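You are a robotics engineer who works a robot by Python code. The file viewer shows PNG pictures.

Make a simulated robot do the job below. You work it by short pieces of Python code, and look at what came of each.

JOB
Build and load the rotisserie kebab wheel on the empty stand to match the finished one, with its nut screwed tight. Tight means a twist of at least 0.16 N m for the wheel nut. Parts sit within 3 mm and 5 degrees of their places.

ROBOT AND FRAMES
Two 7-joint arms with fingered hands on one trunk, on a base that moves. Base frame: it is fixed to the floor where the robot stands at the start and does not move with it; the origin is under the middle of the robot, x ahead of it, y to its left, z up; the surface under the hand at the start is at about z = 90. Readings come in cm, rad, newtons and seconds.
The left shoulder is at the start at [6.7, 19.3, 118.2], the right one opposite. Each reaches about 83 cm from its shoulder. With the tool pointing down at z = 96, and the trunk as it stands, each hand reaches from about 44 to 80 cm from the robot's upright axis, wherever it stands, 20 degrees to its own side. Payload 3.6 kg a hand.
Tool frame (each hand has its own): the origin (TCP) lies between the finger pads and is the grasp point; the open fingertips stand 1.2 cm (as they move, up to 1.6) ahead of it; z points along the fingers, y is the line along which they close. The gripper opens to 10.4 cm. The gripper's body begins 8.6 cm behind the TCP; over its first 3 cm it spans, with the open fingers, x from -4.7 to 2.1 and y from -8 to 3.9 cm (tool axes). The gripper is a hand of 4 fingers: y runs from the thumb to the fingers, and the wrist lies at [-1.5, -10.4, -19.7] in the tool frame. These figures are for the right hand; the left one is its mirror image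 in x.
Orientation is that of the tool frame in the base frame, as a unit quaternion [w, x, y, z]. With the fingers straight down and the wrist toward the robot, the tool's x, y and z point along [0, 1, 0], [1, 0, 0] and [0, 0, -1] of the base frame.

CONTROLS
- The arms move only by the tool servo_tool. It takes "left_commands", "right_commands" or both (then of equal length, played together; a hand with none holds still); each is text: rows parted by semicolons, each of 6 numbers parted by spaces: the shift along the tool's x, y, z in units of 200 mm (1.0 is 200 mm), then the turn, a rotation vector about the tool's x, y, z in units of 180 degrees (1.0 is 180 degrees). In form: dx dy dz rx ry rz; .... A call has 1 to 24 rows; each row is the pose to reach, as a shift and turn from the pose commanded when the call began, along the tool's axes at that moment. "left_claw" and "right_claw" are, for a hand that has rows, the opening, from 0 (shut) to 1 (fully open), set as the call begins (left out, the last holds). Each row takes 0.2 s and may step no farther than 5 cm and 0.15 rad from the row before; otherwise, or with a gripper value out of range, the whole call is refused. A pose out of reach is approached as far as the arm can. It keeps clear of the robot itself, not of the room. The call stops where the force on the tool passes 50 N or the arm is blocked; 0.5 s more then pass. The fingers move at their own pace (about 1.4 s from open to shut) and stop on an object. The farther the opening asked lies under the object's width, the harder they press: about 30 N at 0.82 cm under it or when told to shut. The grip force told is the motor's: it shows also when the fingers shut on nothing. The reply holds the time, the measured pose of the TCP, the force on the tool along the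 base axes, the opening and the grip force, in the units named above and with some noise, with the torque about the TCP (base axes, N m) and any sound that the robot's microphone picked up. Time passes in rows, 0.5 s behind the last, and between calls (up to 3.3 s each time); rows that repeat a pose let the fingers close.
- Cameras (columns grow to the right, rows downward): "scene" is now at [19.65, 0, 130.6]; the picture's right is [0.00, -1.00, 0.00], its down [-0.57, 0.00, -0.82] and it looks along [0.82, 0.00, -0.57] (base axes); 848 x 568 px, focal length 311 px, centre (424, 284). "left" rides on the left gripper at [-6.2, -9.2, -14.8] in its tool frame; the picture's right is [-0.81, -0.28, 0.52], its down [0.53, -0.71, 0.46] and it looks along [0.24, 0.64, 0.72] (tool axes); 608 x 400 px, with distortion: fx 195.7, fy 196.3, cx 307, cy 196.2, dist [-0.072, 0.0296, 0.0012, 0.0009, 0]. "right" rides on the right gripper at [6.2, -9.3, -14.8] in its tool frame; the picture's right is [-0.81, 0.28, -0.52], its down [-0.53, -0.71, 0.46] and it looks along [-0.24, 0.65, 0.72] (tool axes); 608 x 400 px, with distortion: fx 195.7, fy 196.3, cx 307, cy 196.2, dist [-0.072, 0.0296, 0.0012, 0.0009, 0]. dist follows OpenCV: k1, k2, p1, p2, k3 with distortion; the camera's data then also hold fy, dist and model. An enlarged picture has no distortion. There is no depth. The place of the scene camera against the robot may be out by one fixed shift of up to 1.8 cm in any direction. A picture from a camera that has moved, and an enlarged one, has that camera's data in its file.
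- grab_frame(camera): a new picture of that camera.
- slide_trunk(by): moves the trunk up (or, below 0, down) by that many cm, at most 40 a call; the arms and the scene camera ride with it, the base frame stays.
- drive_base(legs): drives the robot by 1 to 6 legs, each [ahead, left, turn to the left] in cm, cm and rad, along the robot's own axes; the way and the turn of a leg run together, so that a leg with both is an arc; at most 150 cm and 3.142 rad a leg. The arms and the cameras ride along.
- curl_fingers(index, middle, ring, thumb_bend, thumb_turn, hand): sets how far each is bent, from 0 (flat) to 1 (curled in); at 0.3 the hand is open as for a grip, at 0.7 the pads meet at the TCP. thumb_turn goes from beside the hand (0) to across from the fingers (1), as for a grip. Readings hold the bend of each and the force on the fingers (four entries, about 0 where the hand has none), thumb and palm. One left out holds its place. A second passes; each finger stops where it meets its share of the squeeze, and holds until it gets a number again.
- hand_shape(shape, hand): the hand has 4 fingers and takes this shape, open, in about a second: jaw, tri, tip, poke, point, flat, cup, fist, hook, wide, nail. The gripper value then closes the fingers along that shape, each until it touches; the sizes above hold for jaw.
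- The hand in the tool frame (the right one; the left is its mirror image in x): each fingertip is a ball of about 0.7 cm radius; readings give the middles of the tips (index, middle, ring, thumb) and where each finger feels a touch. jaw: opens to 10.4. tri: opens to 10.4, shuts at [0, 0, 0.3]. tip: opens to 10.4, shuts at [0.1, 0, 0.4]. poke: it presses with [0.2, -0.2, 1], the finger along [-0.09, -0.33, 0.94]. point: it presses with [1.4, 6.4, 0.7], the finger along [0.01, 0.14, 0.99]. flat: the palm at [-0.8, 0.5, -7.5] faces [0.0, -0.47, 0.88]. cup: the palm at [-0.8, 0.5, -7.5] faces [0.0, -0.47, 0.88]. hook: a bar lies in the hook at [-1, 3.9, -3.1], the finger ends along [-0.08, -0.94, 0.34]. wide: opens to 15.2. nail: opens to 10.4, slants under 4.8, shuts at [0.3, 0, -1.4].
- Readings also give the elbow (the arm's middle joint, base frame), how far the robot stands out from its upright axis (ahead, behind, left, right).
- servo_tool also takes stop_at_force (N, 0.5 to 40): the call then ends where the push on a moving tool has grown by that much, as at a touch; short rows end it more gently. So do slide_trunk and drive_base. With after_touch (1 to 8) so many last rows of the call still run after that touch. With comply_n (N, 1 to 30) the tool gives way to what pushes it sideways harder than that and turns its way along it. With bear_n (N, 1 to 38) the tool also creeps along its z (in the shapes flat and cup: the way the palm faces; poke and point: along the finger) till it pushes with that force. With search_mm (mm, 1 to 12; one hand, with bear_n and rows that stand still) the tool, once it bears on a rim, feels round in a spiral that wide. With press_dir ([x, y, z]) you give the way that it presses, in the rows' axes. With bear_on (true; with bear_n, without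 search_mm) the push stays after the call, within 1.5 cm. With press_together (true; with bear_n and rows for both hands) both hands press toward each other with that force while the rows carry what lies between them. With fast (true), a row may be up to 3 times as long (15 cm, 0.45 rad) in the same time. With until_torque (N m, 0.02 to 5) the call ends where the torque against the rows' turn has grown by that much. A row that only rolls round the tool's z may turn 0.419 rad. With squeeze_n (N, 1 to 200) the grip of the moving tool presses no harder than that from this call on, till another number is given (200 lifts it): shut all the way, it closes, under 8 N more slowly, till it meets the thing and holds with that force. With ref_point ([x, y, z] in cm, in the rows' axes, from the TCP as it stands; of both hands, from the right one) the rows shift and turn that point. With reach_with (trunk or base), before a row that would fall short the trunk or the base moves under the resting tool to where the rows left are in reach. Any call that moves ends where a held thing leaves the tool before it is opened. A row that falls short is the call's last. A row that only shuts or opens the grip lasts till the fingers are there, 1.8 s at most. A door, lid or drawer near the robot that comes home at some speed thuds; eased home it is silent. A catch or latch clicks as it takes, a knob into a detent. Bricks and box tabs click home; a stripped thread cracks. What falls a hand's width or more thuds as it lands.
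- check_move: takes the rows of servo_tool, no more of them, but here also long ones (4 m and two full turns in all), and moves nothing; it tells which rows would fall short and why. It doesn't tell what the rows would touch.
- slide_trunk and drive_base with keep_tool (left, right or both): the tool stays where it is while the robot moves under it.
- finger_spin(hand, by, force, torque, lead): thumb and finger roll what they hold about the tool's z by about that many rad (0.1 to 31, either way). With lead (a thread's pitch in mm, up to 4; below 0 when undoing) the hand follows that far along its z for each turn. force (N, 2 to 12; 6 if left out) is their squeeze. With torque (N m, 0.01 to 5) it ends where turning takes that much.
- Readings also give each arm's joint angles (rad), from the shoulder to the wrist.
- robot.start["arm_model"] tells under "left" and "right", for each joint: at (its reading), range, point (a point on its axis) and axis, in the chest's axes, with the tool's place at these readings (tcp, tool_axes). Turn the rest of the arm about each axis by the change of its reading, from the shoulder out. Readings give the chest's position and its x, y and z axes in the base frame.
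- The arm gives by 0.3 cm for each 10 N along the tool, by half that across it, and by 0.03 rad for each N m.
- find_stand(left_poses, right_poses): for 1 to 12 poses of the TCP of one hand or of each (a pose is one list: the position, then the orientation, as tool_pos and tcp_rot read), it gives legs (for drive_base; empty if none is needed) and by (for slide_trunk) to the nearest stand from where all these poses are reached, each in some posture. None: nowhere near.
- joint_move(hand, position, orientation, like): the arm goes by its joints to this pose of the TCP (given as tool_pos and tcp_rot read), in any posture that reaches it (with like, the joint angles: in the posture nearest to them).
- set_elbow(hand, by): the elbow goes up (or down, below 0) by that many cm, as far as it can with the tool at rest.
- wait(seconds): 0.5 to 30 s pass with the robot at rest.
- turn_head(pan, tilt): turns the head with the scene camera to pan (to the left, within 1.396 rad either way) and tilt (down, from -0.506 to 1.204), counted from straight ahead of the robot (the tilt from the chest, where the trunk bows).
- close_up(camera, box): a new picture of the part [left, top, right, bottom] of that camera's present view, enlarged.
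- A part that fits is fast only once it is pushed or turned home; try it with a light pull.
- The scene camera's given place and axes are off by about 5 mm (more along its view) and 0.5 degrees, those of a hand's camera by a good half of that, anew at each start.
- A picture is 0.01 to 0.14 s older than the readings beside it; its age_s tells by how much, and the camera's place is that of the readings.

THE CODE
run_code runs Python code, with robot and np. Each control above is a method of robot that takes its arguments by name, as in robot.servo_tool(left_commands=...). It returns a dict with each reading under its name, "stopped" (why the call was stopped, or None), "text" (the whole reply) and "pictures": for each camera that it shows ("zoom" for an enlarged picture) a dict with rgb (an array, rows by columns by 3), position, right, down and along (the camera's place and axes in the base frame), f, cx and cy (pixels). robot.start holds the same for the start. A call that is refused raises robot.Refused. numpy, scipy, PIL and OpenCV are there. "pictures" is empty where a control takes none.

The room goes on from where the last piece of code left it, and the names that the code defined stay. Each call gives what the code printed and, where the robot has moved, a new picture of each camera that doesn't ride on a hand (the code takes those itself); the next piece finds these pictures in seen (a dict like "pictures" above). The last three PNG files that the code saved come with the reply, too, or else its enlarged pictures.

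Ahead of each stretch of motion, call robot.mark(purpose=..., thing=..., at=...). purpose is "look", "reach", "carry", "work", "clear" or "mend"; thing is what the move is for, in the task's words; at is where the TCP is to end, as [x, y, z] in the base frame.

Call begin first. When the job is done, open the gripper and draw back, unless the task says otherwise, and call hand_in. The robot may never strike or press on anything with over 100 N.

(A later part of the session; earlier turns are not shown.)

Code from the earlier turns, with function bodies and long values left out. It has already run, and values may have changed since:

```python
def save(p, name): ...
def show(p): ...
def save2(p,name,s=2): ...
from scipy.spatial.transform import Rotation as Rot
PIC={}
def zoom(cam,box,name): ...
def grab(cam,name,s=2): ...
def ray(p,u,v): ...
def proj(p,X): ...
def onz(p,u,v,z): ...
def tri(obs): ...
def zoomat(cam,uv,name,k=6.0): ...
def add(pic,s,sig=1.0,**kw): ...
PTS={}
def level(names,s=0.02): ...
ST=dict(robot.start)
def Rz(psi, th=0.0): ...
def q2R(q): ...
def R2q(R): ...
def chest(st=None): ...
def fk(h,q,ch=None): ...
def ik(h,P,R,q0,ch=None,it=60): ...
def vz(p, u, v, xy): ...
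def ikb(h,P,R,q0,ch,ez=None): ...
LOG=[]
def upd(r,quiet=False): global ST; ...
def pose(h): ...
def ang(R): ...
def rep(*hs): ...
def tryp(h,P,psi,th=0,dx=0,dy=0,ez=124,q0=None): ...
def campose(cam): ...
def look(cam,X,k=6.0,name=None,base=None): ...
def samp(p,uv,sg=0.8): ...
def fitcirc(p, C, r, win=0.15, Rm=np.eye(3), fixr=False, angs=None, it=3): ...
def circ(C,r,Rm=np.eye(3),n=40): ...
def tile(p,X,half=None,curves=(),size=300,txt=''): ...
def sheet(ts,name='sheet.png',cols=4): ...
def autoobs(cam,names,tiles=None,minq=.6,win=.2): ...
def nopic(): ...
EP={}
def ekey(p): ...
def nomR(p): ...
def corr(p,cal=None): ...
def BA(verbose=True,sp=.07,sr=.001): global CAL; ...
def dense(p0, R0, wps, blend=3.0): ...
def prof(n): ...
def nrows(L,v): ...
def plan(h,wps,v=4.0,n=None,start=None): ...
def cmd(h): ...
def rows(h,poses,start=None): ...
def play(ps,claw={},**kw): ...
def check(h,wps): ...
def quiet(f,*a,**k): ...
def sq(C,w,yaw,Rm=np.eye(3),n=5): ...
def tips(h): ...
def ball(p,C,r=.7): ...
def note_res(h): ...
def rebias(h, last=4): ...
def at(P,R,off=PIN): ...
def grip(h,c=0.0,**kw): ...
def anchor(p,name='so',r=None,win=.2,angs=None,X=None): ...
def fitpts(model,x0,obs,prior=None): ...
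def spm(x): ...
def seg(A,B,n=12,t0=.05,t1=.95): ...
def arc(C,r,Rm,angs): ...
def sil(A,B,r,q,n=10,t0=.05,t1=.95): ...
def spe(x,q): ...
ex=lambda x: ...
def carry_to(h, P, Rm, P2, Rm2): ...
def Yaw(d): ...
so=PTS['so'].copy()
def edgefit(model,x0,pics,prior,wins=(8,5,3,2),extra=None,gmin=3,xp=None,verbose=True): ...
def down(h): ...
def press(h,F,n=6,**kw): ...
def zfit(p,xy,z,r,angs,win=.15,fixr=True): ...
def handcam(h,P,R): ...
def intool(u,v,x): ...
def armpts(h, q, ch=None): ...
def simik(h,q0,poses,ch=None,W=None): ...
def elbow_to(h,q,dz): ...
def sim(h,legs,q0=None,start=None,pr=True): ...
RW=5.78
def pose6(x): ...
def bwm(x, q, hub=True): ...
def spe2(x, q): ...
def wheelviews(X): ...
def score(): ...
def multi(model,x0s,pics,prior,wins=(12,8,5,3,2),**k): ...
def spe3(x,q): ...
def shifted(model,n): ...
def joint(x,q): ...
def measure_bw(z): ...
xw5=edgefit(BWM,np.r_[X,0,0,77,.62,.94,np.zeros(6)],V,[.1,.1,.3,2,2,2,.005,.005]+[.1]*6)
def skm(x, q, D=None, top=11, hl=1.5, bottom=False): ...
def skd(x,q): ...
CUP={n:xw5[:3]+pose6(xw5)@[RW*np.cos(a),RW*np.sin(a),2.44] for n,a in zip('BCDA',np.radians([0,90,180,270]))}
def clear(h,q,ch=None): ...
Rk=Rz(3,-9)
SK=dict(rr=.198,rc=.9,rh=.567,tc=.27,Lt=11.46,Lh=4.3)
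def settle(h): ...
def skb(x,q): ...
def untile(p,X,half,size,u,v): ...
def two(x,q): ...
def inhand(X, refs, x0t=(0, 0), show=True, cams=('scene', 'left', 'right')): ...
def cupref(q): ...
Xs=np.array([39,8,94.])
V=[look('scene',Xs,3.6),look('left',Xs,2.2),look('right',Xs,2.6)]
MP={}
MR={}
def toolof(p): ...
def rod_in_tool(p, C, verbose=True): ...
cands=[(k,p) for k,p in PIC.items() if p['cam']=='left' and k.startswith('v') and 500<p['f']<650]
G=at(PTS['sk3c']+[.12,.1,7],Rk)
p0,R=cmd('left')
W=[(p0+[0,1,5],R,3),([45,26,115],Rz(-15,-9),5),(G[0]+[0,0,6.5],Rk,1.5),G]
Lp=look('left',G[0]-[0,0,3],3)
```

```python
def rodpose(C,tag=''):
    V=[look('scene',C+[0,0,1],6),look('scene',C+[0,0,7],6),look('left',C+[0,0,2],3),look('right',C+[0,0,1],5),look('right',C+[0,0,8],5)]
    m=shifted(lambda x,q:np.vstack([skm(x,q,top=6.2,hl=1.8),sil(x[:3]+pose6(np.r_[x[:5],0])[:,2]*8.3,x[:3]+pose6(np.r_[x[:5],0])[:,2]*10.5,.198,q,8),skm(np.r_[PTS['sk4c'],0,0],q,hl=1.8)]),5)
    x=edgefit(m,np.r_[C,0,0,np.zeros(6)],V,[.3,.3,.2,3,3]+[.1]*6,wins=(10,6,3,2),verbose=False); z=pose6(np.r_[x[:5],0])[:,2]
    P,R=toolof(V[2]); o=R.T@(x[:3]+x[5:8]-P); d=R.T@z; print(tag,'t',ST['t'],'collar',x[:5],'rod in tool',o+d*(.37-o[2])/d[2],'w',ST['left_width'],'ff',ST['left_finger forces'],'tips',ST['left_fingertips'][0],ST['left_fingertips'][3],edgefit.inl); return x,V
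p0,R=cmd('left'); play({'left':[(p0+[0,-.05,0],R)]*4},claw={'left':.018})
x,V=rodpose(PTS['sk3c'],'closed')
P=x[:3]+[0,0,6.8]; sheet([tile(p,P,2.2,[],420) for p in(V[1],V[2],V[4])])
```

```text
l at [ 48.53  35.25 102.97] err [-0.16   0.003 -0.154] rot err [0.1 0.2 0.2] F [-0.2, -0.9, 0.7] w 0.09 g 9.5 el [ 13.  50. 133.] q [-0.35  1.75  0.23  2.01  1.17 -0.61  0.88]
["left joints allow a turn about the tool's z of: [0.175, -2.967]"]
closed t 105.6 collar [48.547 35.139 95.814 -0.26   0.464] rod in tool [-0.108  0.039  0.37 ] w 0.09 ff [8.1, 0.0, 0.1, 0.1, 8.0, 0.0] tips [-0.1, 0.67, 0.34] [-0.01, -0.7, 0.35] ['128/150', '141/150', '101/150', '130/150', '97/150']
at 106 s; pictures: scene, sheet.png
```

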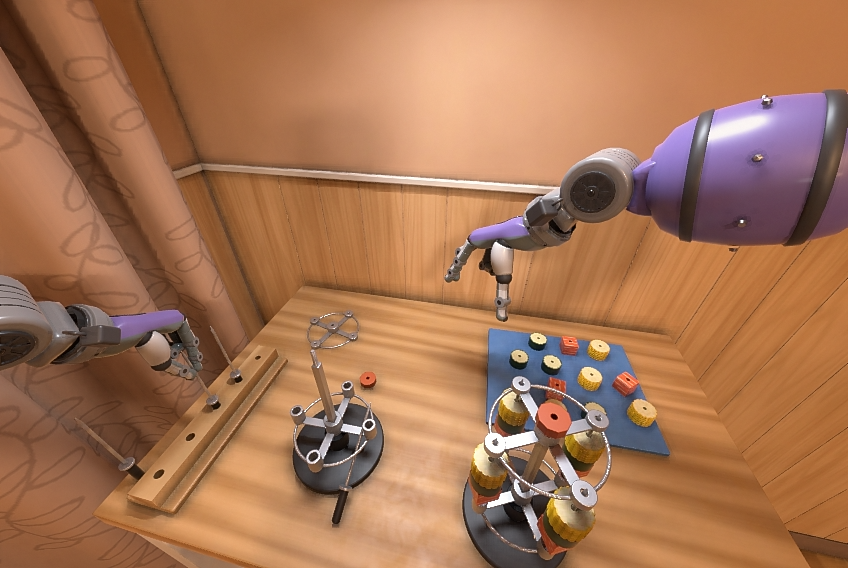

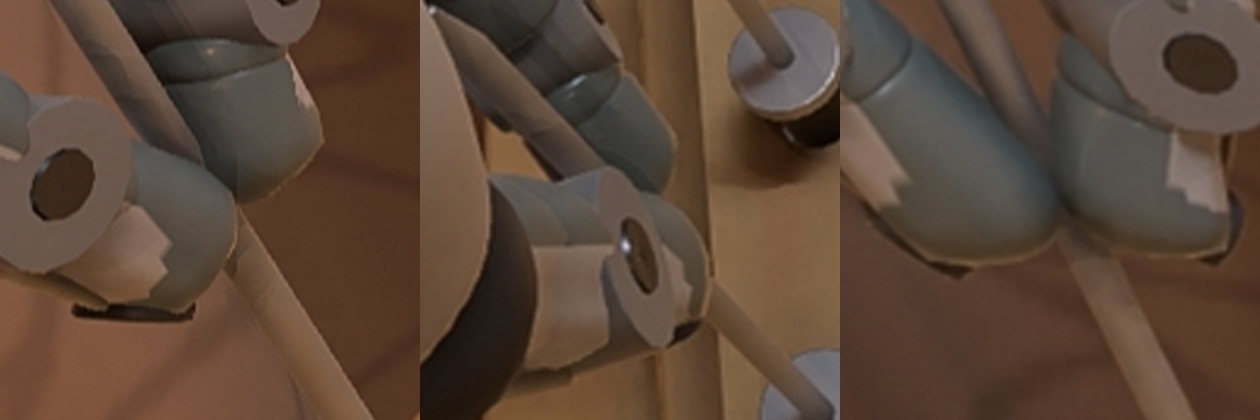

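```python
p0,R=cmd('left'); robot.mark(purpose='carry',thing='skewer',at=(CUP['D']+[0,0,12]).tolist())
play({'left':plan('left',[(p0+[0,0,1.2],R)],v=.7)})
x,V=rodpose(PTS['sk3c']+[0,0,1.2],'lifted')
upd(robot.wait(seconds=3)); x,V=rodpose(x[:3],'waited'); nopic()
```

```text
l at [ 48.55  35.32 104.23] err [-0.14   0.073 -0.094] rot err [0.1 0.2 0.2] F [-0.5, -0.4, 0.0] w 0.09 g 8.6 el [ 13.  50. 133.] q [-0.3   1.74  0.23  2.02  1.21 -0.65  0.84]
["left joints allow a turn about the tool's z of: [0.175, -2.967]"]
lifted t 106.3 collar [48.555 35.128 96.986 -0.093  0.606] rod in tool [-0.135  0.066  0.37 ] w 0.09 ff [8.0, 0.1, 0.1, 0.1, 8.1, 0.0] tips [-0.1, 0.67, 0.34] [-0.01, -0.7, 0.35] ['134/150', '143/150', '106/150', '130/150', '77/150']
waited t 109.3 collar [48.553 35.133 96.934 -0.118  0.562] rod in tool [-0.13   0.074  0.37 ] w 0.09 ff [8.1, 0.0, 0.0, 0.0, 7.9, 0.0] tips [-0.1, 0.67, 0.34] [-0.01, -0.7, 0.35] ['133/150', '142/150', '106/150', '132/150', '75/150']
at 109 s; pictures: scene, none.png
```

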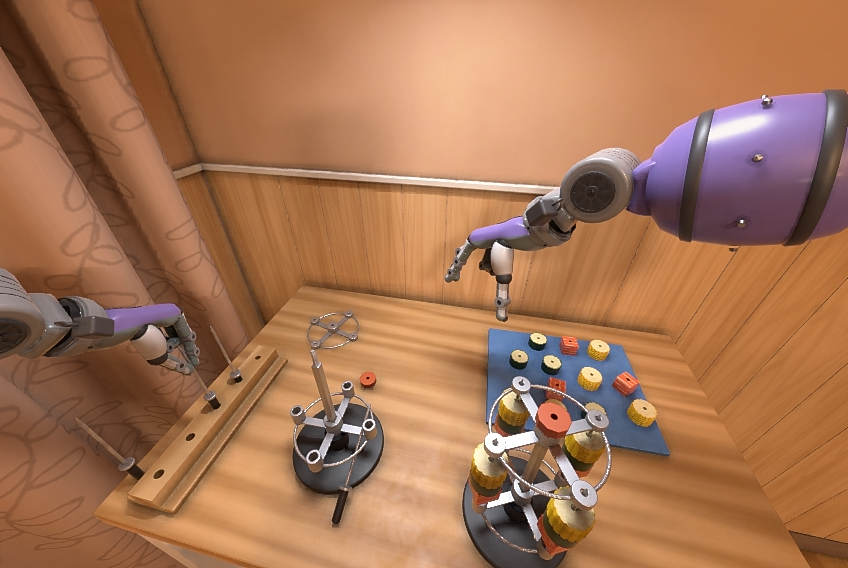

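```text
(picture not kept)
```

```python
Rm=pose6(np.r_[x[:5],0]); foot=x[:3]-Rm[:,2]*4.12
G=carry_to('left',foot,Rm,CUP['D']+[0,0,.8],Yaw(-53)); print(G[0],ang(G[1]))
p0,R=cmd('left'); W=[(p0+[0,0,6],R,3),([44,26,113.5],Rz(-15,-9),4),([39.8,13,113.5],Rz(-45,-9),3),(G[0]+[0,0,1.8],G[1],1),G]; sim('left',[W])
play({'left':plan('left',W,v=3.0)}); print(ST['left_fingertips'],ST['left_finger forces'],clear('left',ST['left_joint angles']))
foot,Rm=inhand(CUP['D']+[0,0,4.92],cupref); print('foot-cup',foot-CUP['D'])
```

```text
[ 42.59    8.063 110.663] [-50.     -8.911  -0.567]
 -> [ 42.6   8.1 110.7] [-50.  -9.  -1.] model 4.5 curtain 2.2 err 0.001 margin j4 0.18 el [ 25.  40. 144.] q [-0.58  2.34  0.66  2.22  1.79 -0.38  0.32]
l at [ 42.5    7.98 110.57] err [-0.09  -0.083 -0.093] rot err [-0.1  0.2  0. ] F [0.4, -0.1, 0.2] w 0.09 g 8.7 el [ 25.  41. 143.] q [-0.61  2.33  0.68  2.22  1.76 -0.39  0.34]
["left joints allow a turn about the tool's z of: [0.0, 0.0]"]
[[-0.1, 0.67, 0.34], [0.91, -0.23, -5.86], [2.54, -0.44, -6.6], [-0.01, -0.7, 0.35]] [8.0, 0.0, 0.1, 0.0, 8.0, 0.0] (np.float64(5.191477389541778), np.float64(7.514015856500947))
edgefit [ 42.237   8.108 103.271   1.221   1.383  -0.134  -0.143   0.129  -0.027   0.036  -0.144] sd [0.007 0.005 0.014 0.079 0.086 0.028 0.016 0.071 0.01  0.034 0.043] inl ['90/158', '72/158', '76/158', '116/158', '84/158']
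foot-cup [-0.334  0.142  0.802]
at 113 s; pictures: scene, sheet.png
```

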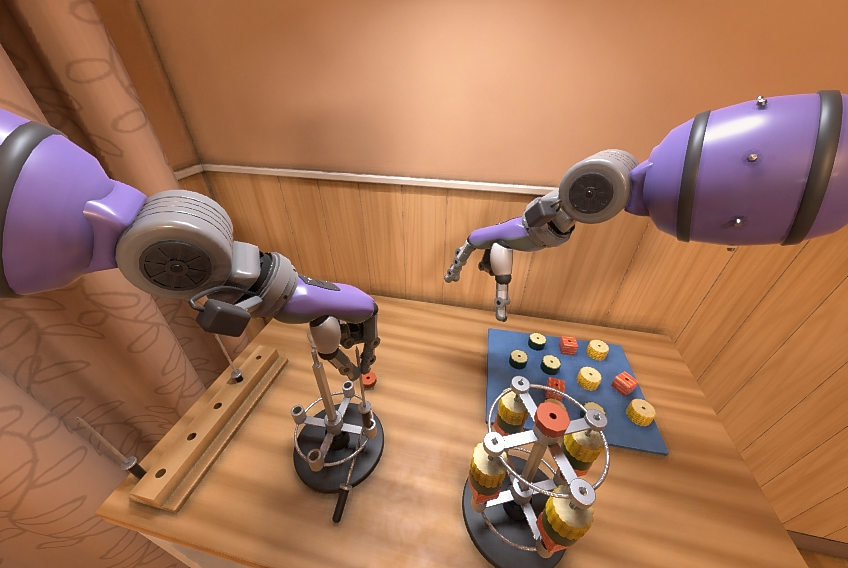

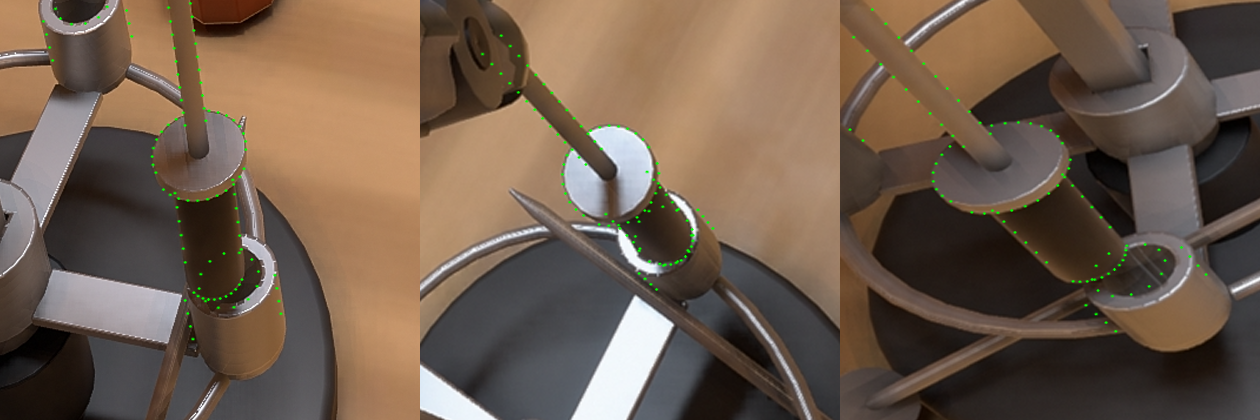

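```python
WH=xw5[:8].copy()
def cups_of(w): return {n:w[:3]+pose6(w)@[RW*np.cos(a),RW*np.sin(a),2.44] for n,a in zip('BCDA',np.radians([0,90,180,270]))}
def wheelE(w,q):
    Rm=pose6(w); return np.vstack([bwm(np.r_[w[:6],.62,.94],q)])
def sk_vs_cup(c,X,x0t=(0,0),show=True,starts=((0,0),(.3,0),(-.3,0),(0,.3),(0,-.3)),top=6.2,cams=('left','right')):
    global WH
    V=[look('scene',X+[0,0,0],6),look('scene',X+[0,0,7],6),look('scene',WH[:3]+[0,0,1.5],5)]+[look(k,X+[0,0,-2],4) for k in cams]+[look(k,WH[:3]+[0,0,1.5],2.5) for k in cams]
    m=shifted(lambda x,q:np.vstack([skm(x,q,dict(SK,Lh=4.12),top=top,hl=3.6,bottom=True),wheelE(x[5:11],q)]),11)
    x=multi(m,[np.r_[X+[a,b,0],x0t,WH[:6],np.zeros(6)] for a,b in starts],V,[.4,.4,.25,4,4,.08,.08,.02,.5,.5,2]+[.1]*6,wins=(14,9,5,3,2),verbose=False)
    WH[:6]=x[5:11]; Rm=pose6(np.r_[x[:5],0]); foot=x[:3]-Rm[:,2]*4.12; cup=cups_of(WH)[c]
    print('foot-cup',foot-cup,'tilt',x[3:5],'wheel',WH[:6],edgefit.inl)
    if show: sheet([tile(p,foot+[0,0,1],3.6,[m(x,corr(p))[:,:3]],380) for p in [V[0]]+V[3:3+len(cams)]])
    return foot,Rm,cup
foot,Rm,cup=sk_vs_cup('D',foot+Rm[:,2]*4.12,(1.2,1.4),starts=((0,0),))
```

```text
Traceback (most recent call last):
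  File "code85", line 15, in <module>
    foot,Rm,cup=sk_vs_cup('D',foot+Rm[:,2]*4.12,(1.2,1.4),starts=((0,0),))
                ~~~~~~~~~^^^^^^^^^^^^^^^^^^^^^^^^^^^^^^^^^^^^^^^^^^^^^^^^^
  File "code85", line 10, in sk_vs_cup
    x=multi(m,[np.r_[X+[a,b,0],x0t,WH[:6],np.zeros(6)] for a,b in starts],V,[.4,.4,.25,4,4,.08,.08,.02,.5,.5,2]+[.1]*6,wins=(14,9,5,3,2),verbose=False)
  File "code49", line 7, in multi
    x=edgefit(model,x0,pics,prior,wins=wins,verbose=False,**k); s=score()
TypeError: edgefit() got multiple values for keyword argument 'verbose'
at 113 s; pictures: 628_zoom.png, 630_zoom.png, 632_zoom.png
```

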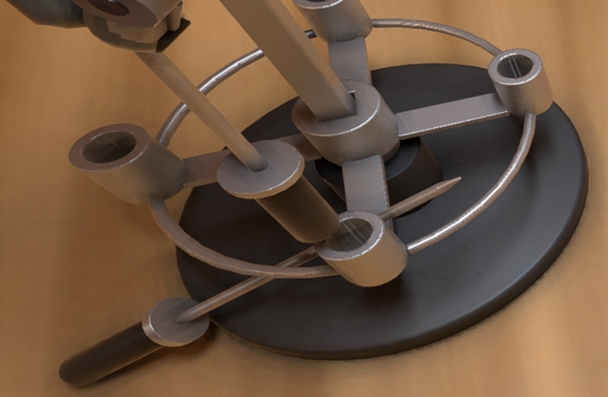

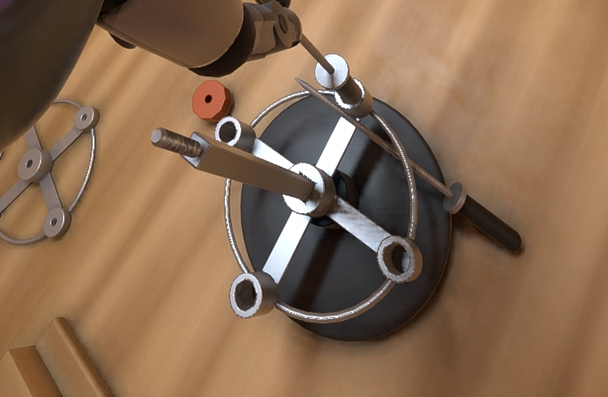

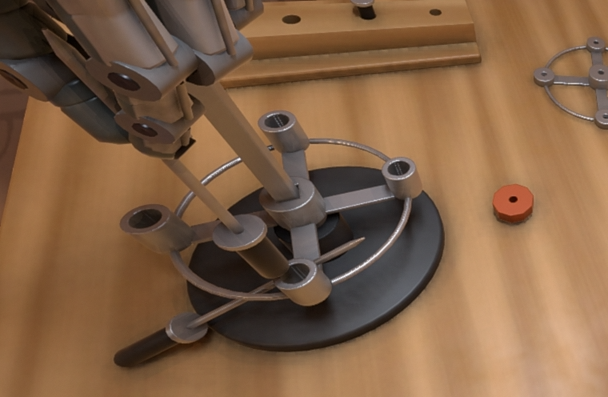

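```python
def multi(model,x0s,pics,prior,wins=(12,8,5,3,2),verbose=True,**k):
    best=None
    for x0 in x0s:
        x=edgefit(model,x0,pics,prior,wins=wins,verbose=False,**k); s=score()
        if best is None or s>best[0]: best=(s,x)
    return edgefit(model,best[1],pics,prior,wins=(3,2),verbose=verbose,**k)
foot,Rm,cup=sk_vs_cup('D',foot+Rm[:,2]*4.12,(1.2,1.4),starts=((0,0),))
```

```text
foot-cup [-0.484  0.174  0.866] tilt [1.258 1.443] wheel [43.715 13.681 95.933  0.073 -0.002 78.554] ['145/208', '119/208', '177/208', '99/208', '167/208', '150/208', '188/208']
at 113 s; pictures: sheet.png
```

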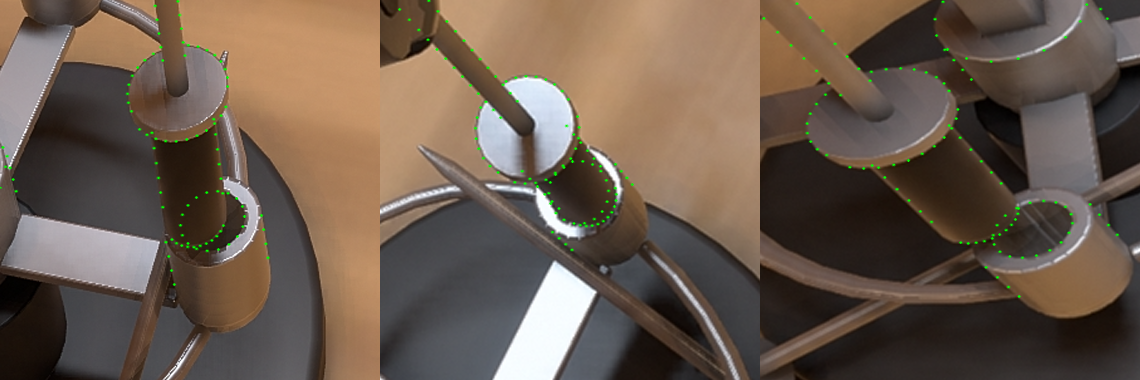

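```python
def insert_sk(h,c,foot,Rm,cup,tol=.035,tries=2,**kw):
    G=carry_to(h,foot,Rm,cup+[0,0,.25],np.eye(3)); play({h:plan(h,[G],v=.6)})
    foot,Rm,cup=sk_vs_cup(c,cup+[0,0,4.37],starts=((0,0),),**kw)
    G=carry_to(h,foot,Rm,cup+[0,0,.15],Rm); z0=G[0][2]-.15
    robot.mark(purpose='work',thing='skewer',at=(G[0]-[0,0,2.2]).tolist())
    r=play({h:[G,G]+[(G[0]-[0,0,d],G[1]) for d in[.1,.22,.4,.7,1.1,1.5,1.9,2.2,2.45]]},stop_at_force=2.5)
    print('depth',z0-pose(h)[0][2],ST[h+'_finger forces']); return z0
z0=insert_sk('left','D',foot,Rm,cup)
```

```text
l at [ 42.65   8.07 110.11] err [-0.136 -0.07   0.054] rot err [-0.  -0.  -0.1] F [0.2, 0.5, -0.7] w 0.09 g 9.1 el [ 25.  41. 143.] q [-0.61  2.32  0.64  2.24  1.68 -0.34  0.39]
["left joints allow a turn about the tool's z of: [0.0, 0.0]"]
foot-cup [-0.016  0.157  0.363] tilt [ 0.578 -0.02 ] wheel [43.713 13.684 95.939  0.029 -0.03  78.522] ['145/208', '118/208', '176/208', '97/208', '163/208', '152/208', '189/208']
STOPPED: stopped in row 11 (left hand): the force on the tool changed by as much as was asked; the commanded pose now lies on the row's line, as far along as the tool got
l at [ 42.61   7.96 107.36] err [-0.192 -0.023 -0.033] rot err [-0.1  0.1  0.1] F [0.0, 0.5, 1.0] w 0.08 g 8.9 el [ 27.  41. 141.] q [-0.7   2.31  0.67  2.23  1.49 -0.32  0.52]
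["left joints allow a turn about the tool's z of: [0.0, 0.0]", "stopped in row 11 (left hand): the force on the tool changed by as much as was asked; the commanded pose now lies on the row's line, as far along as the tool got"]
depth 2.3328524560396176 [8.7, 0.1, 0.1, 0.0, 8.3, 0.1]
at 117 s; pictures: scene, sheet.png
```

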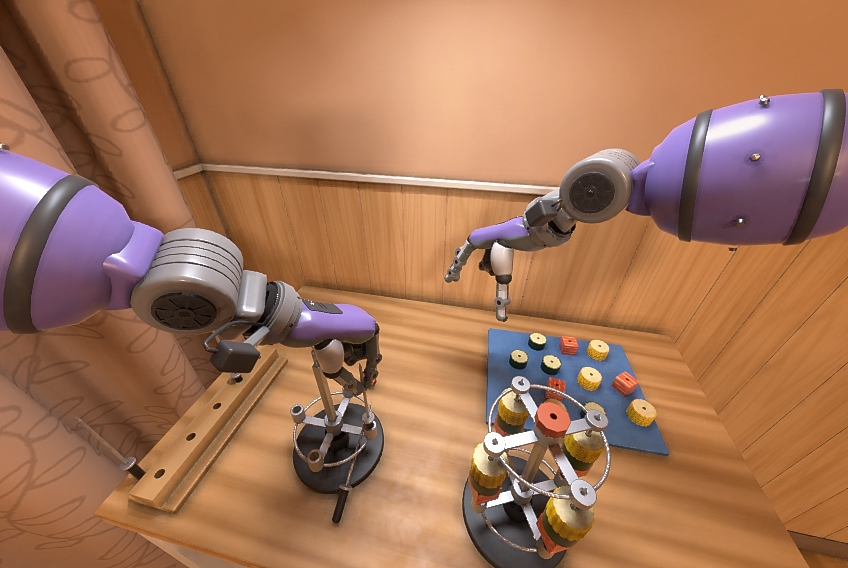

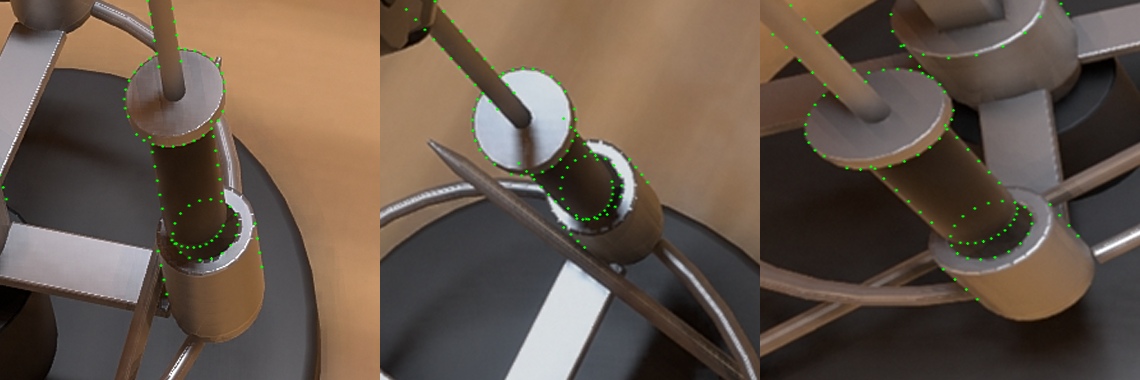

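```python
def release(h,c,n=2):
    return play({h:[cmd(h)]*n},claw={h:c})
G=at(PTS['sk4c']+[.15,.06,7],Rk); p0,R=cmd('left')
robot.mark(purpose='clear',thing='skewer',at=(p0+[0,0,7]).tolist())
ps=[(p0,R)]*2+plan('left',[(p0+[0,0,7.5],R)],v=2.8)
play({'left':ps},claw={'left':.14})
robot.mark(purpose='reach',thing='skewer',at=G[0].tolist())
W=[([49,24,115.5],Rz(-15,-9),5),(G[0]+[0,0,6.5],Rk,1.5),G]; sim('left',[W])
play({'left':plan('left',W,v=3.8)}); print(tips('left')[[0,3]].mean(0),ST['left_fingertips'])
Lp=look('left',G[0]-[0,0,3],3); print(rod_in_tool(Lp,PTS['sk4c']))
def standing(c,cams=('right',),show=False):
    X=cups_of(WH)[c]+[0,0,2.0]
    V=[look('scene',X+[0,0,0],6),look('scene',X+[0,0,8],6)]+[look(k,X+[0,0,z],4) for k in cams for z in(0,8)]
    m=shifted(lambda x,q:np.vstack([skm(x,q,top=10.4,hl=1.7),wheelE(WH,q)]),5)
    x=edgefit(m,np.r_[X,0,0,np.zeros(6)],V,[.1,.1,.3,2,2]+[.1]*6,wins=(12,8,5,3,2),verbose=False); tp=x[:3]+pose6(np.r_[x[:5],0])[:,2]*11.46
    print(c,'collar',x[:3],'tilt',x[3:5],'tip',tp,edgefit.inl); return x[:5],tp,[tile(p,X+[0,0,z],3.5,[m(x,corr(p))[:,:3]],300) for p,z in zip(V,(0,9,0,9))]
_,_,ts=standing('D'); sheet(ts)
```

```text
l at [ 42.66   7.95 114.91] err [ 0.05 -0.01  0.05] rot err [0. 0. 0.] F [0.2, -1.0, 0.6] w 1.45 g 0.0 el [ 24.  42. 143.] q [-0.55  2.25  0.78  2.23  1.87 -0.51  0.28]
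["left joints allow a turn about the tool's z of: [1.745, -1.571]"]
 -> [ 54.1  34.1 103.1] [ 3. -9.  0.] model 3.1 curtain 3.3 err 0.001 margin j4 0.28 el [ 20.  47. 137.] q [-0.64  2.01  0.41  1.83  1.28 -0.44  0.94]
l at [ 54.35  34.16 103.13] err [0.261 0.069 0.016] rot err [-0.   0.   0.2] F [-0.6, 0.1, 0.1] w 1.45 g 0.0 el [ 20.  47. 137.] q [-0.61  2.01  0.4   1.83  1.28 -0.45  0.95]
["left joints allow a turn about the tool's z of: [0.0, -2.443]"]
[ 54.333  34.103 102.774] [[0.0, 1.39, 0.38], [0.75, -0.37, -4.65], [2.6, -0.65, -5.59], [0.0, -1.43, 0.34]]
(array([-0.101, -0.3  ,  0.37 ]), ['42/67'])
D collar [ 42.639   7.819 100.569] tilt [-1.47  -0.727] tip [ 42.493   8.113 112.024] ['76/197', '72/197', '143/197', '122/197']
at 122 s; pictures: scene, sheet.png
```

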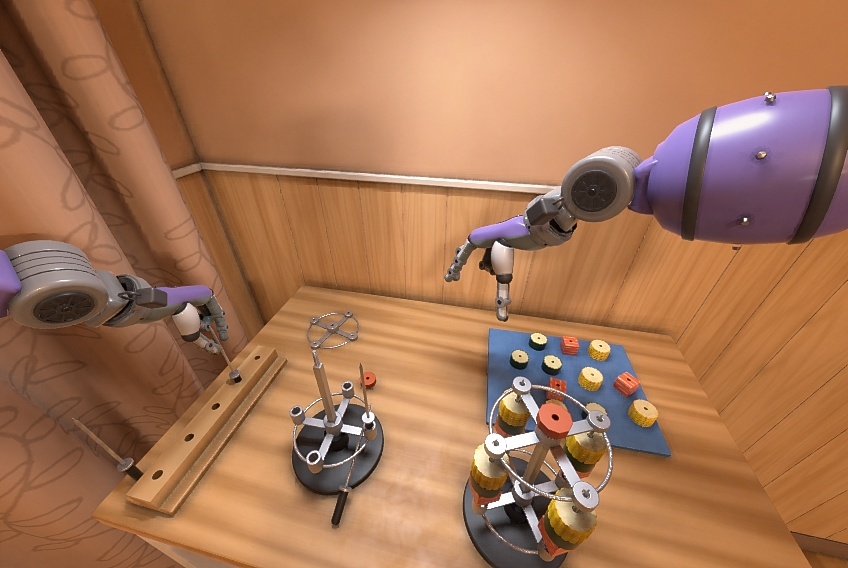

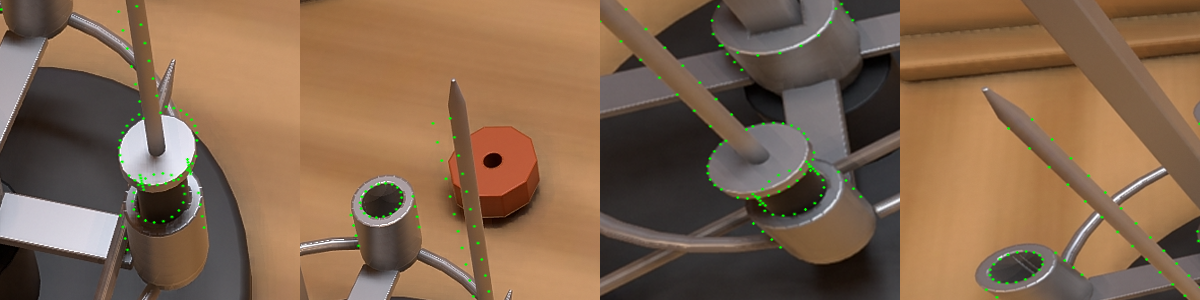

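```python
p0,R=cmd('left'); p1=p0+R@[.02,-.28,0]; play({'left':[(p1,R)]*4},claw={'left':.018}); print(ST['left_finger forces'],ST['left_fingertips'])
assert min(ST['left_finger forces'][0],ST['left_finger forces'][4])>4
Lp=look('left',p1-[0,0,3],3); print(rod_in_tool(Lp,PTS['sk4c']))
robot.mark(purpose='carry',thing='skewer',at=(CUP['B']+[0,0,12]).tolist())
foot=PTS['sk4c']-[0,0,4.12]; G=carry_to('left',foot,np.eye(3),CUP['B']+[0,0,1.1],Yaw(-25)); 
W=[(p1+[0,0,6],R,3),(G[0]+[2,3.5,2.5],Rz(-18,-9),2),G]; sim('left',[W])
play({'left':plan('left',W,v=2.8)}); print(ST['left_fingertips'],ST['left_finger forces'],clear('left',ST['left_joint angles']))
def standE(q):
    a0=np.degrees(np.arctan2(*(q['position']-so)[1::-1]))
    return np.vstack([arc(PTS['nut'],.325,np.eye(3),np.arange(0,360,20)),arc(so,1.625,np.eye(3),a0+np.arange(-90,91,10))])
def shifted3(model,n):
    def m(x,q):
        E=model(x[:n],q).copy(); k=n+3*['left','right','scene'].index(q['cam']); E[:,:3]+=x[k:k+3]; return E
    return m
def sk_vs_cup(c,X,x0t=(0,0),show=True,starts=((0,0),(.3,0),(-.3,0),(0,.3),(0,-.3)),top=6.2,cams=('left','right')):
    global WH
    V=[look('scene',X+[0,0,0],6),look('scene',X+[0,0,7],6),look('scene',WH[:3]+[2,0,1.5],4.5)]+[look(k,X+[0,0,-2],4) for k in cams]+[look(k,WH[:3]+[0,0,1.5],2.5) for k in cams]
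    mw=shifted3(lambda x,q:np.vstack([wheelE(x[:6],q),standE(q)]),6); Vw=[V[2]]+V[3+len(cams):]
    w=edgefit(mw,np.r_[WH[:6],np.zeros(9)],Vw,[.08,.08,.04,2,2,2]+[.1]*6+[.04]*3,wins=(10,6,3,2),verbose=False)
    m=shifted3(lambda x,q:np.vstack([skm(x,q,dict(SK,Lh=4.12),top=top,hl=3.6,bottom=True),wheelE(x[5:11],q),standE(q)]),11)
    x=multi(m,[np.r_[X+[a,b,0],x0t,w] for a,b in starts],V,[.4,.4,.25,4,4,.05,.05,.03,1,1,1]+[.08]*6+[.04]*3,wins=(14,9,5,3,2),verbose=False)
    WH[:6]=x[5:11]; Rm=pose6(np.r_[x[:5],0]); foot=x[:3]-Rm[:,2]*4.12; cup=cups_of(WH)[c]
    print('foot-cup',foot-cup,'tilt',x[3:5],'wheel',WH[:6],'scene shift',x[-3:],edgefit.inl)
    if show: sheet([tile(p,foot+[0,0,1],3.6,[m(x,corr(p))[:,:3]],380) for p in [V[0]]+V[3:3+len(cams)]])
    return foot,Rm,cup
foot,Rm,cup=sk_vs_cup('B',CUP['B']+[0,0,5.2])
```

```text
l at [ 54.12  34.04 103.32] err [ 0.311 -0.056  0.209] rot err [-0.   0.   0.2] F [-0.5, -0.6, 0.4] w 0.16 g 9.1 el [ 20.  47. 136.] q [-0.6   2.    0.39  1.84  1.27 -0.45  0.95]
["left joints allow a turn about the tool's z of: [0.0, -2.443]"]
[7.1, 0.0, 0.0, 0.1, 7.2, 0.0] [[-0.14, 0.51, 0.49], [0.83, -0.25, -5.05], [2.6, -0.6, -5.81], [-0.01, -0.83, 0.19]]
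(array([-0.055, -0.148,  0.37 ]), ['45/67'])
 -> [ 44.9  19.5 110.9] [-22.  -9.   0.] model 3.7 curtain 3.2 err 0.000 margin j4 0.24 el [ 18.  47. 140.] q [-0.33  2.02  0.44  2.28  1.43 -0.59  0.78]
l at [ 45.05  19.52 110.96] err [0.168 0.007 0.013] rot err [ 0.3 -0.3 -0.1] F [0.5, -0.3, -0.3] w 0.02 g 3.8 el [ 18.  47. 140.] q [-0.36  2.02  0.46  2.27  1.42 -0.6   0.78]
["left joints allow a turn about the tool's z of: [0.175, -2.443]"]
[[-0.23, 0.51, 0.4], [0.77, -0.27, -5.46], [2.45, -0.5, -6.3], [-0.05, -0.85, 0.32]] [3.3, 0.0, 0.1, 0.0, 3.2, 0.0] (np.float64(5.7719123295867725), np.float64(3.919497115712609))
foot-cup [-0.378  0.407  1.234] tilt [-0.724  3.14 ] wheel [43.709 13.651 95.936  0.979 -0.143 78.827] scene shift [-0.016 -0.001  0.023] ['87/245', '25/245', '149/245', '98/245', '118/245', '162/245', '195/245']
at 126 s; pictures: scene, sheet.png
```

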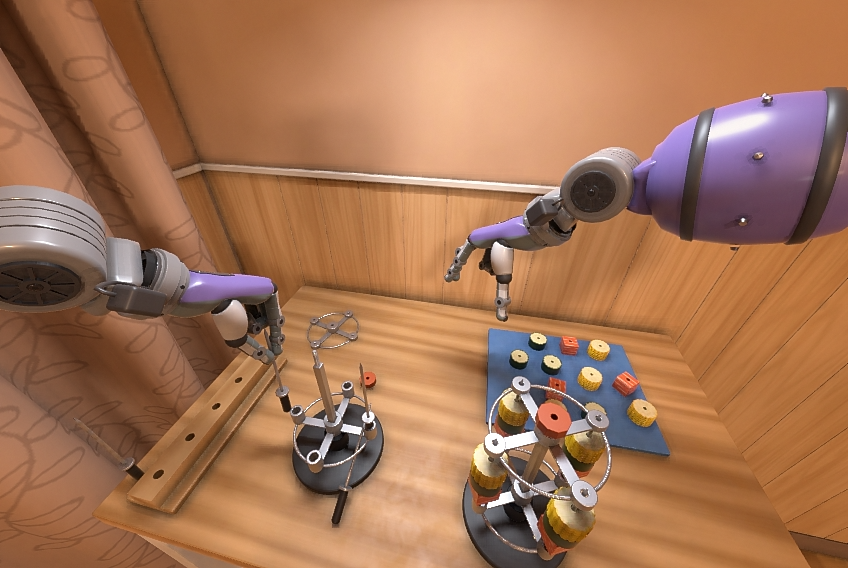

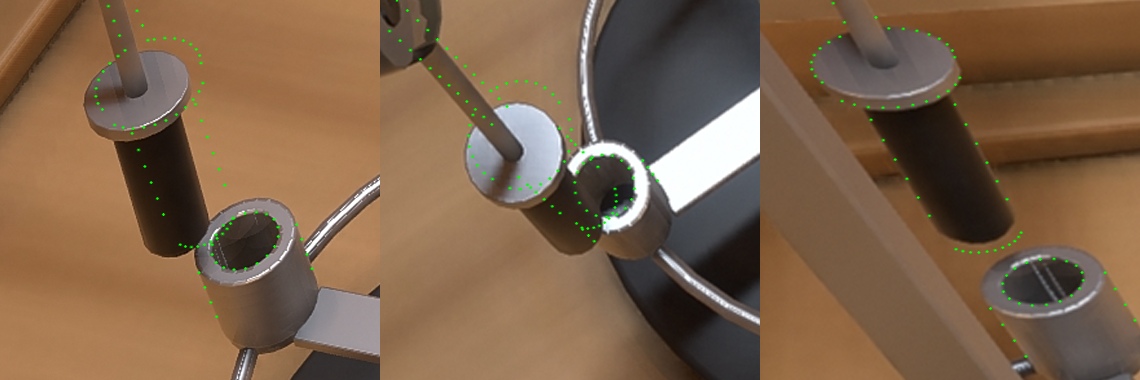

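```python
def find_sk(h,c,cams=('left','right'),show=True):
    # skewer hanging from the pinch: try several tilts about the pinch
    global WH
    pin=tips(h)[[0,3]].mean(0); X=pin-[0,0,7]
    V=[look('scene',X+[0,0,0],6),look('scene',X+[0,0,6],6),look('scene',WH[:3]+[2,0,1.5],4.5)]+[look(k,X+[0,0,-2],4) for k in cams]+[look(k,WH[:3]+[0,0,1.5],2.5) for k in cams]
    mw=shifted3(lambda x,q:np.vstack([wheelE(x[:6],q),standE(q)]),6); Vw=[V[2]]+V[3+len(cams):]
    w=edgefit(mw,np.r_[WH[:6],np.zeros(9)],Vw,[.08,.08,.04,2,2,2]+[.1]*6+[.04]*3,wins=(10,6,3,2),verbose=False)
    ms=shifted3(lambda x,q:skm(x,q,dict(SK,Lh=4.12),top=6,hl=3.6,bottom=True),5); Vs=V[:2]+V[3:3+len(cams)]
    st=[np.r_[X+[a,b,0],np.degrees(b/7),np.degrees(-a/7),w[6:]] for a in(-.9,-.45,0,.45,.9) for b in(-.9,-.45,0,.45,.9)]
    sc=[]
    for s in st: x=edgefit(ms,s,Vs,[.4,.4,.25,4,4]+[.003]*9,wins=(14,6),verbose=False); sc.append((score(),x))
    xs=max(sc,key=lambda t:t[0])[1]
    m=shifted3(lambda x,q:np.vstack([skm(x,q,dict(SK,Lh=4.12),top=6,hl=3.6,bottom=True),wheelE(x[5:11],q),standE(q)]),11)
    x=edgefit(m,np.r_[xs[:5],w],V,[.4,.4,.25,4,4,.05,.05,.03,1,1,1]+[.08]*6+[.04]*3,wins=(6,3,2),verbose=False)
    edgefit(ms,np.r_[x[:5],x[11:]],Vs,[.001]*14,wins=(2,),verbose=False); good=score()/sum(int(s.split('/')[1]) for s in edgefit.inl)
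    WH[:6]=x[5:11]; Rm=pose6(np.r_[x[:5],0]); foot=x[:3]-Rm[:,2]*4.12; cup=cups_of(WH)[c]
    print('t',ST['t'],'foot-cup',foot-cup,'tilt',x[3:5],'wheel',WH[:6],edgefit.inl,'good %.2f'%good,'ff',ST[h+'_finger forces'])
    if show: sheet([tile(p,foot+[0,0,1],3.6,[m(x,corr(p))[:,:3]],380) for p in [V[0]]+V[3:3+len(cams)]])
    return foot,Rm,cup,good
foot,Rm,cup,good=find_sk('left','B')
if good>.45:
    z0=insert_sk('left','B',foot,Rm,cup)
```

```text
t 126.3 foot-cup [-0.426  0.98   0.929] tilt [3.01 3.25] wheel [43.715 13.647 95.927  0.977 -0.178 78.834] ['68/78', '59/78', '63/78', '68/78'] good 0.83 ff [3.3, 0.0, 0.1, 0.0, 3.2, 0.0]
l at [ 44.68  19.18 110.49] err [0.028 0.039 0.191] rot err [ 0.3 -0.1  0.1] F [0.0, -0.4, 0.4] w 0.02 g 4.3 el [ 17.  48. 138.] q [-0.38  1.94  0.45  2.31  1.28 -0.56  0.85]
["left joints allow a turn about the tool's z of: [0.0, -2.443]"]
foot-cup [-0.18  -0.16   0.233] tilt [-0.614  0.374] wheel [43.715 13.659 95.929  0.985 -0.199 78.812] scene shift [-0.003 -0.    -0.001] ['123/245', '69/245', '189/245', '150/245', '144/245', '185/245', '208/245']
l at [ 44.85  19.27 107.77] err [ 0.018 -0.031  0.004] rot err [ 0.2 -0.   0.1] F [0.4, 0.2, 0.7] w 0.03 g 4.1 el [ 17.  48. 137.] q [-0.47  1.94  0.45  2.3   1.16 -0.52  0.92]
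["left joints allow a turn about the tool's z of: [0.0, -2.269]"]
depth 2.296040481321299 [3.6, 0.1, 0.0, 0.0, 3.8, 0.0]
at 130 s; pictures: scene, sheet.png
```

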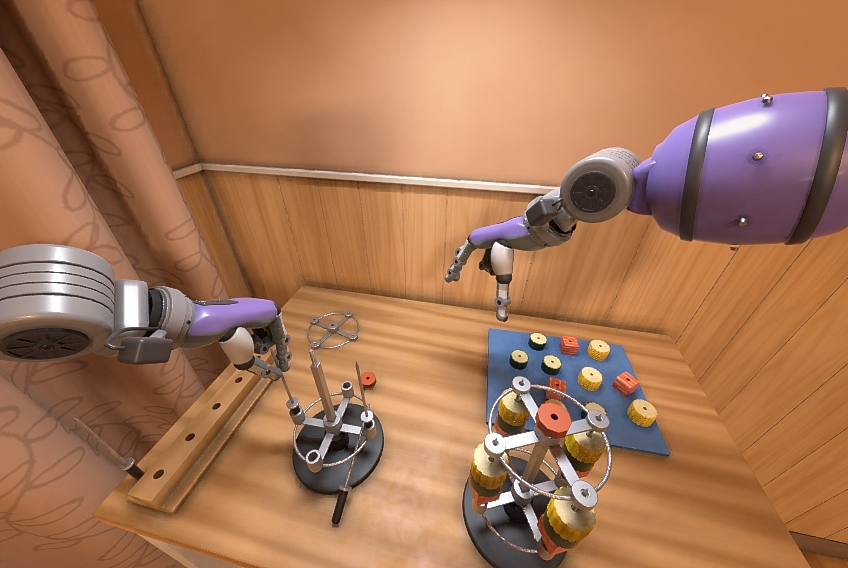

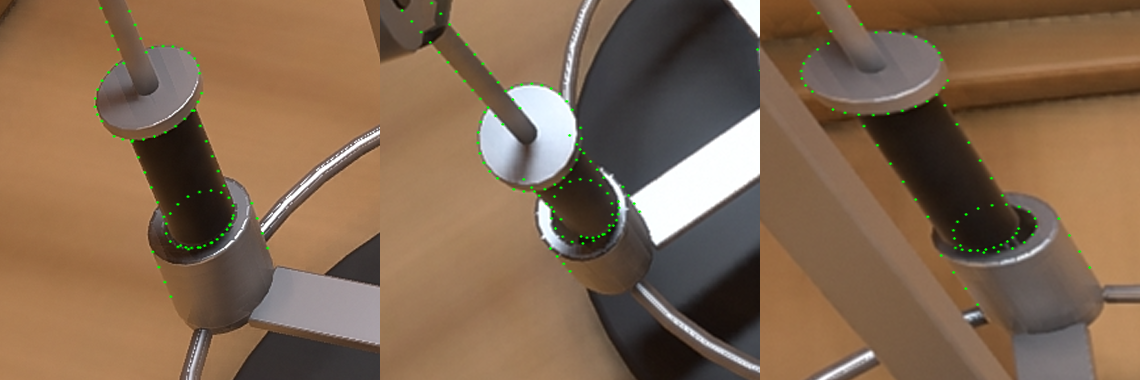

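```python
def axm(x):
    u=np.array([np.cos(np.radians(x[4]))*np.cos(np.radians(x[3])),np.cos(np.radians(x[4]))*np.sin(np.radians(x[3])),np.sin(np.radians(x[4]))]); a=np.cross([0,0,1.],u); a/=np.linalg.norm(a); return np.stack([a,np.cross(u,a),u],1)
def sklie(x,q):
    Rm=axm(x); o=x[:3]; u=Rm[:,2]
    return np.vstack([sil(o+u*.8,o+u*10.4,.198,q,16),sil(o-u*3.9,o-u*.7,.567,q,10),arc(o,.9,Rm,np.arange(0,360,15)),arc(o-u*4.12,.567,Rm,np.arange(0,360,20))])
Xs=np.array([38,7.7,94.]); V=[look('scene',Xs,4.5),look('right',Xs,2.6),look('left',Xs,2.2),look('scene',WH[:3]+[2,0,1.5],4.5)]
sheet([tile(p,Xs,9,[],450) for p in V[:3]])
def lie_fit(x0,V):
    m=shifted3(lambda x,q:np.vstack([sklie(x,q),wheelE(WH,q),standE(q)]),5)
    x=multi(m,[np.r_[x0[:3]+[a,b,0],x0[3:5],np.zeros(9)] for a in(-.5,0,.5) for b in(-.3,0,.3)],V,[.5,.5,.5,5,5]+[.1]*6+[.03]*3,wins=(14,9,5,3,2)); return x,m
Sx=campose('scene'); print(onz(corr(Sx),336,521,90.8),onz(corr(Sx),344,489,92.8))
c0=onz(corr(Sx),344,489,92.8); xl,m=lie_fit(np.r_[c0,5,30],V); u=axm(xl)[:,2]; print('collar',xl[:3],'foot',xl[:3]-4.12*u,'tip',xl[:3]+11.46*u)
sheet([tile(p,Xs,9,[shifted3(sklie,5)(xl,corr(p))[:,:3]],450) for p in V[:3]])
```

```text
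[33.252 11.886 90.8  ] [36.352 11.154 92.8  ]
edgefit [36.702 11.245 92.556  6.992 32.694  0.066  0.04  -0.067  0.092 -0.05   0.002  0.004  0.102  0.036] sd [0.014 0.014 0.033 0.158 0.35  0.019 0.017 0.051 0.012 0.037 0.05  0.014 0.009 0.023] inl ['89/261', '141/261', '154/261', '105/261']
collar [36.702 11.245 92.556] foot [33.261 10.823 90.331] tip [46.275 12.419 98.747]
at 130 s; pictures: sheet.png
```

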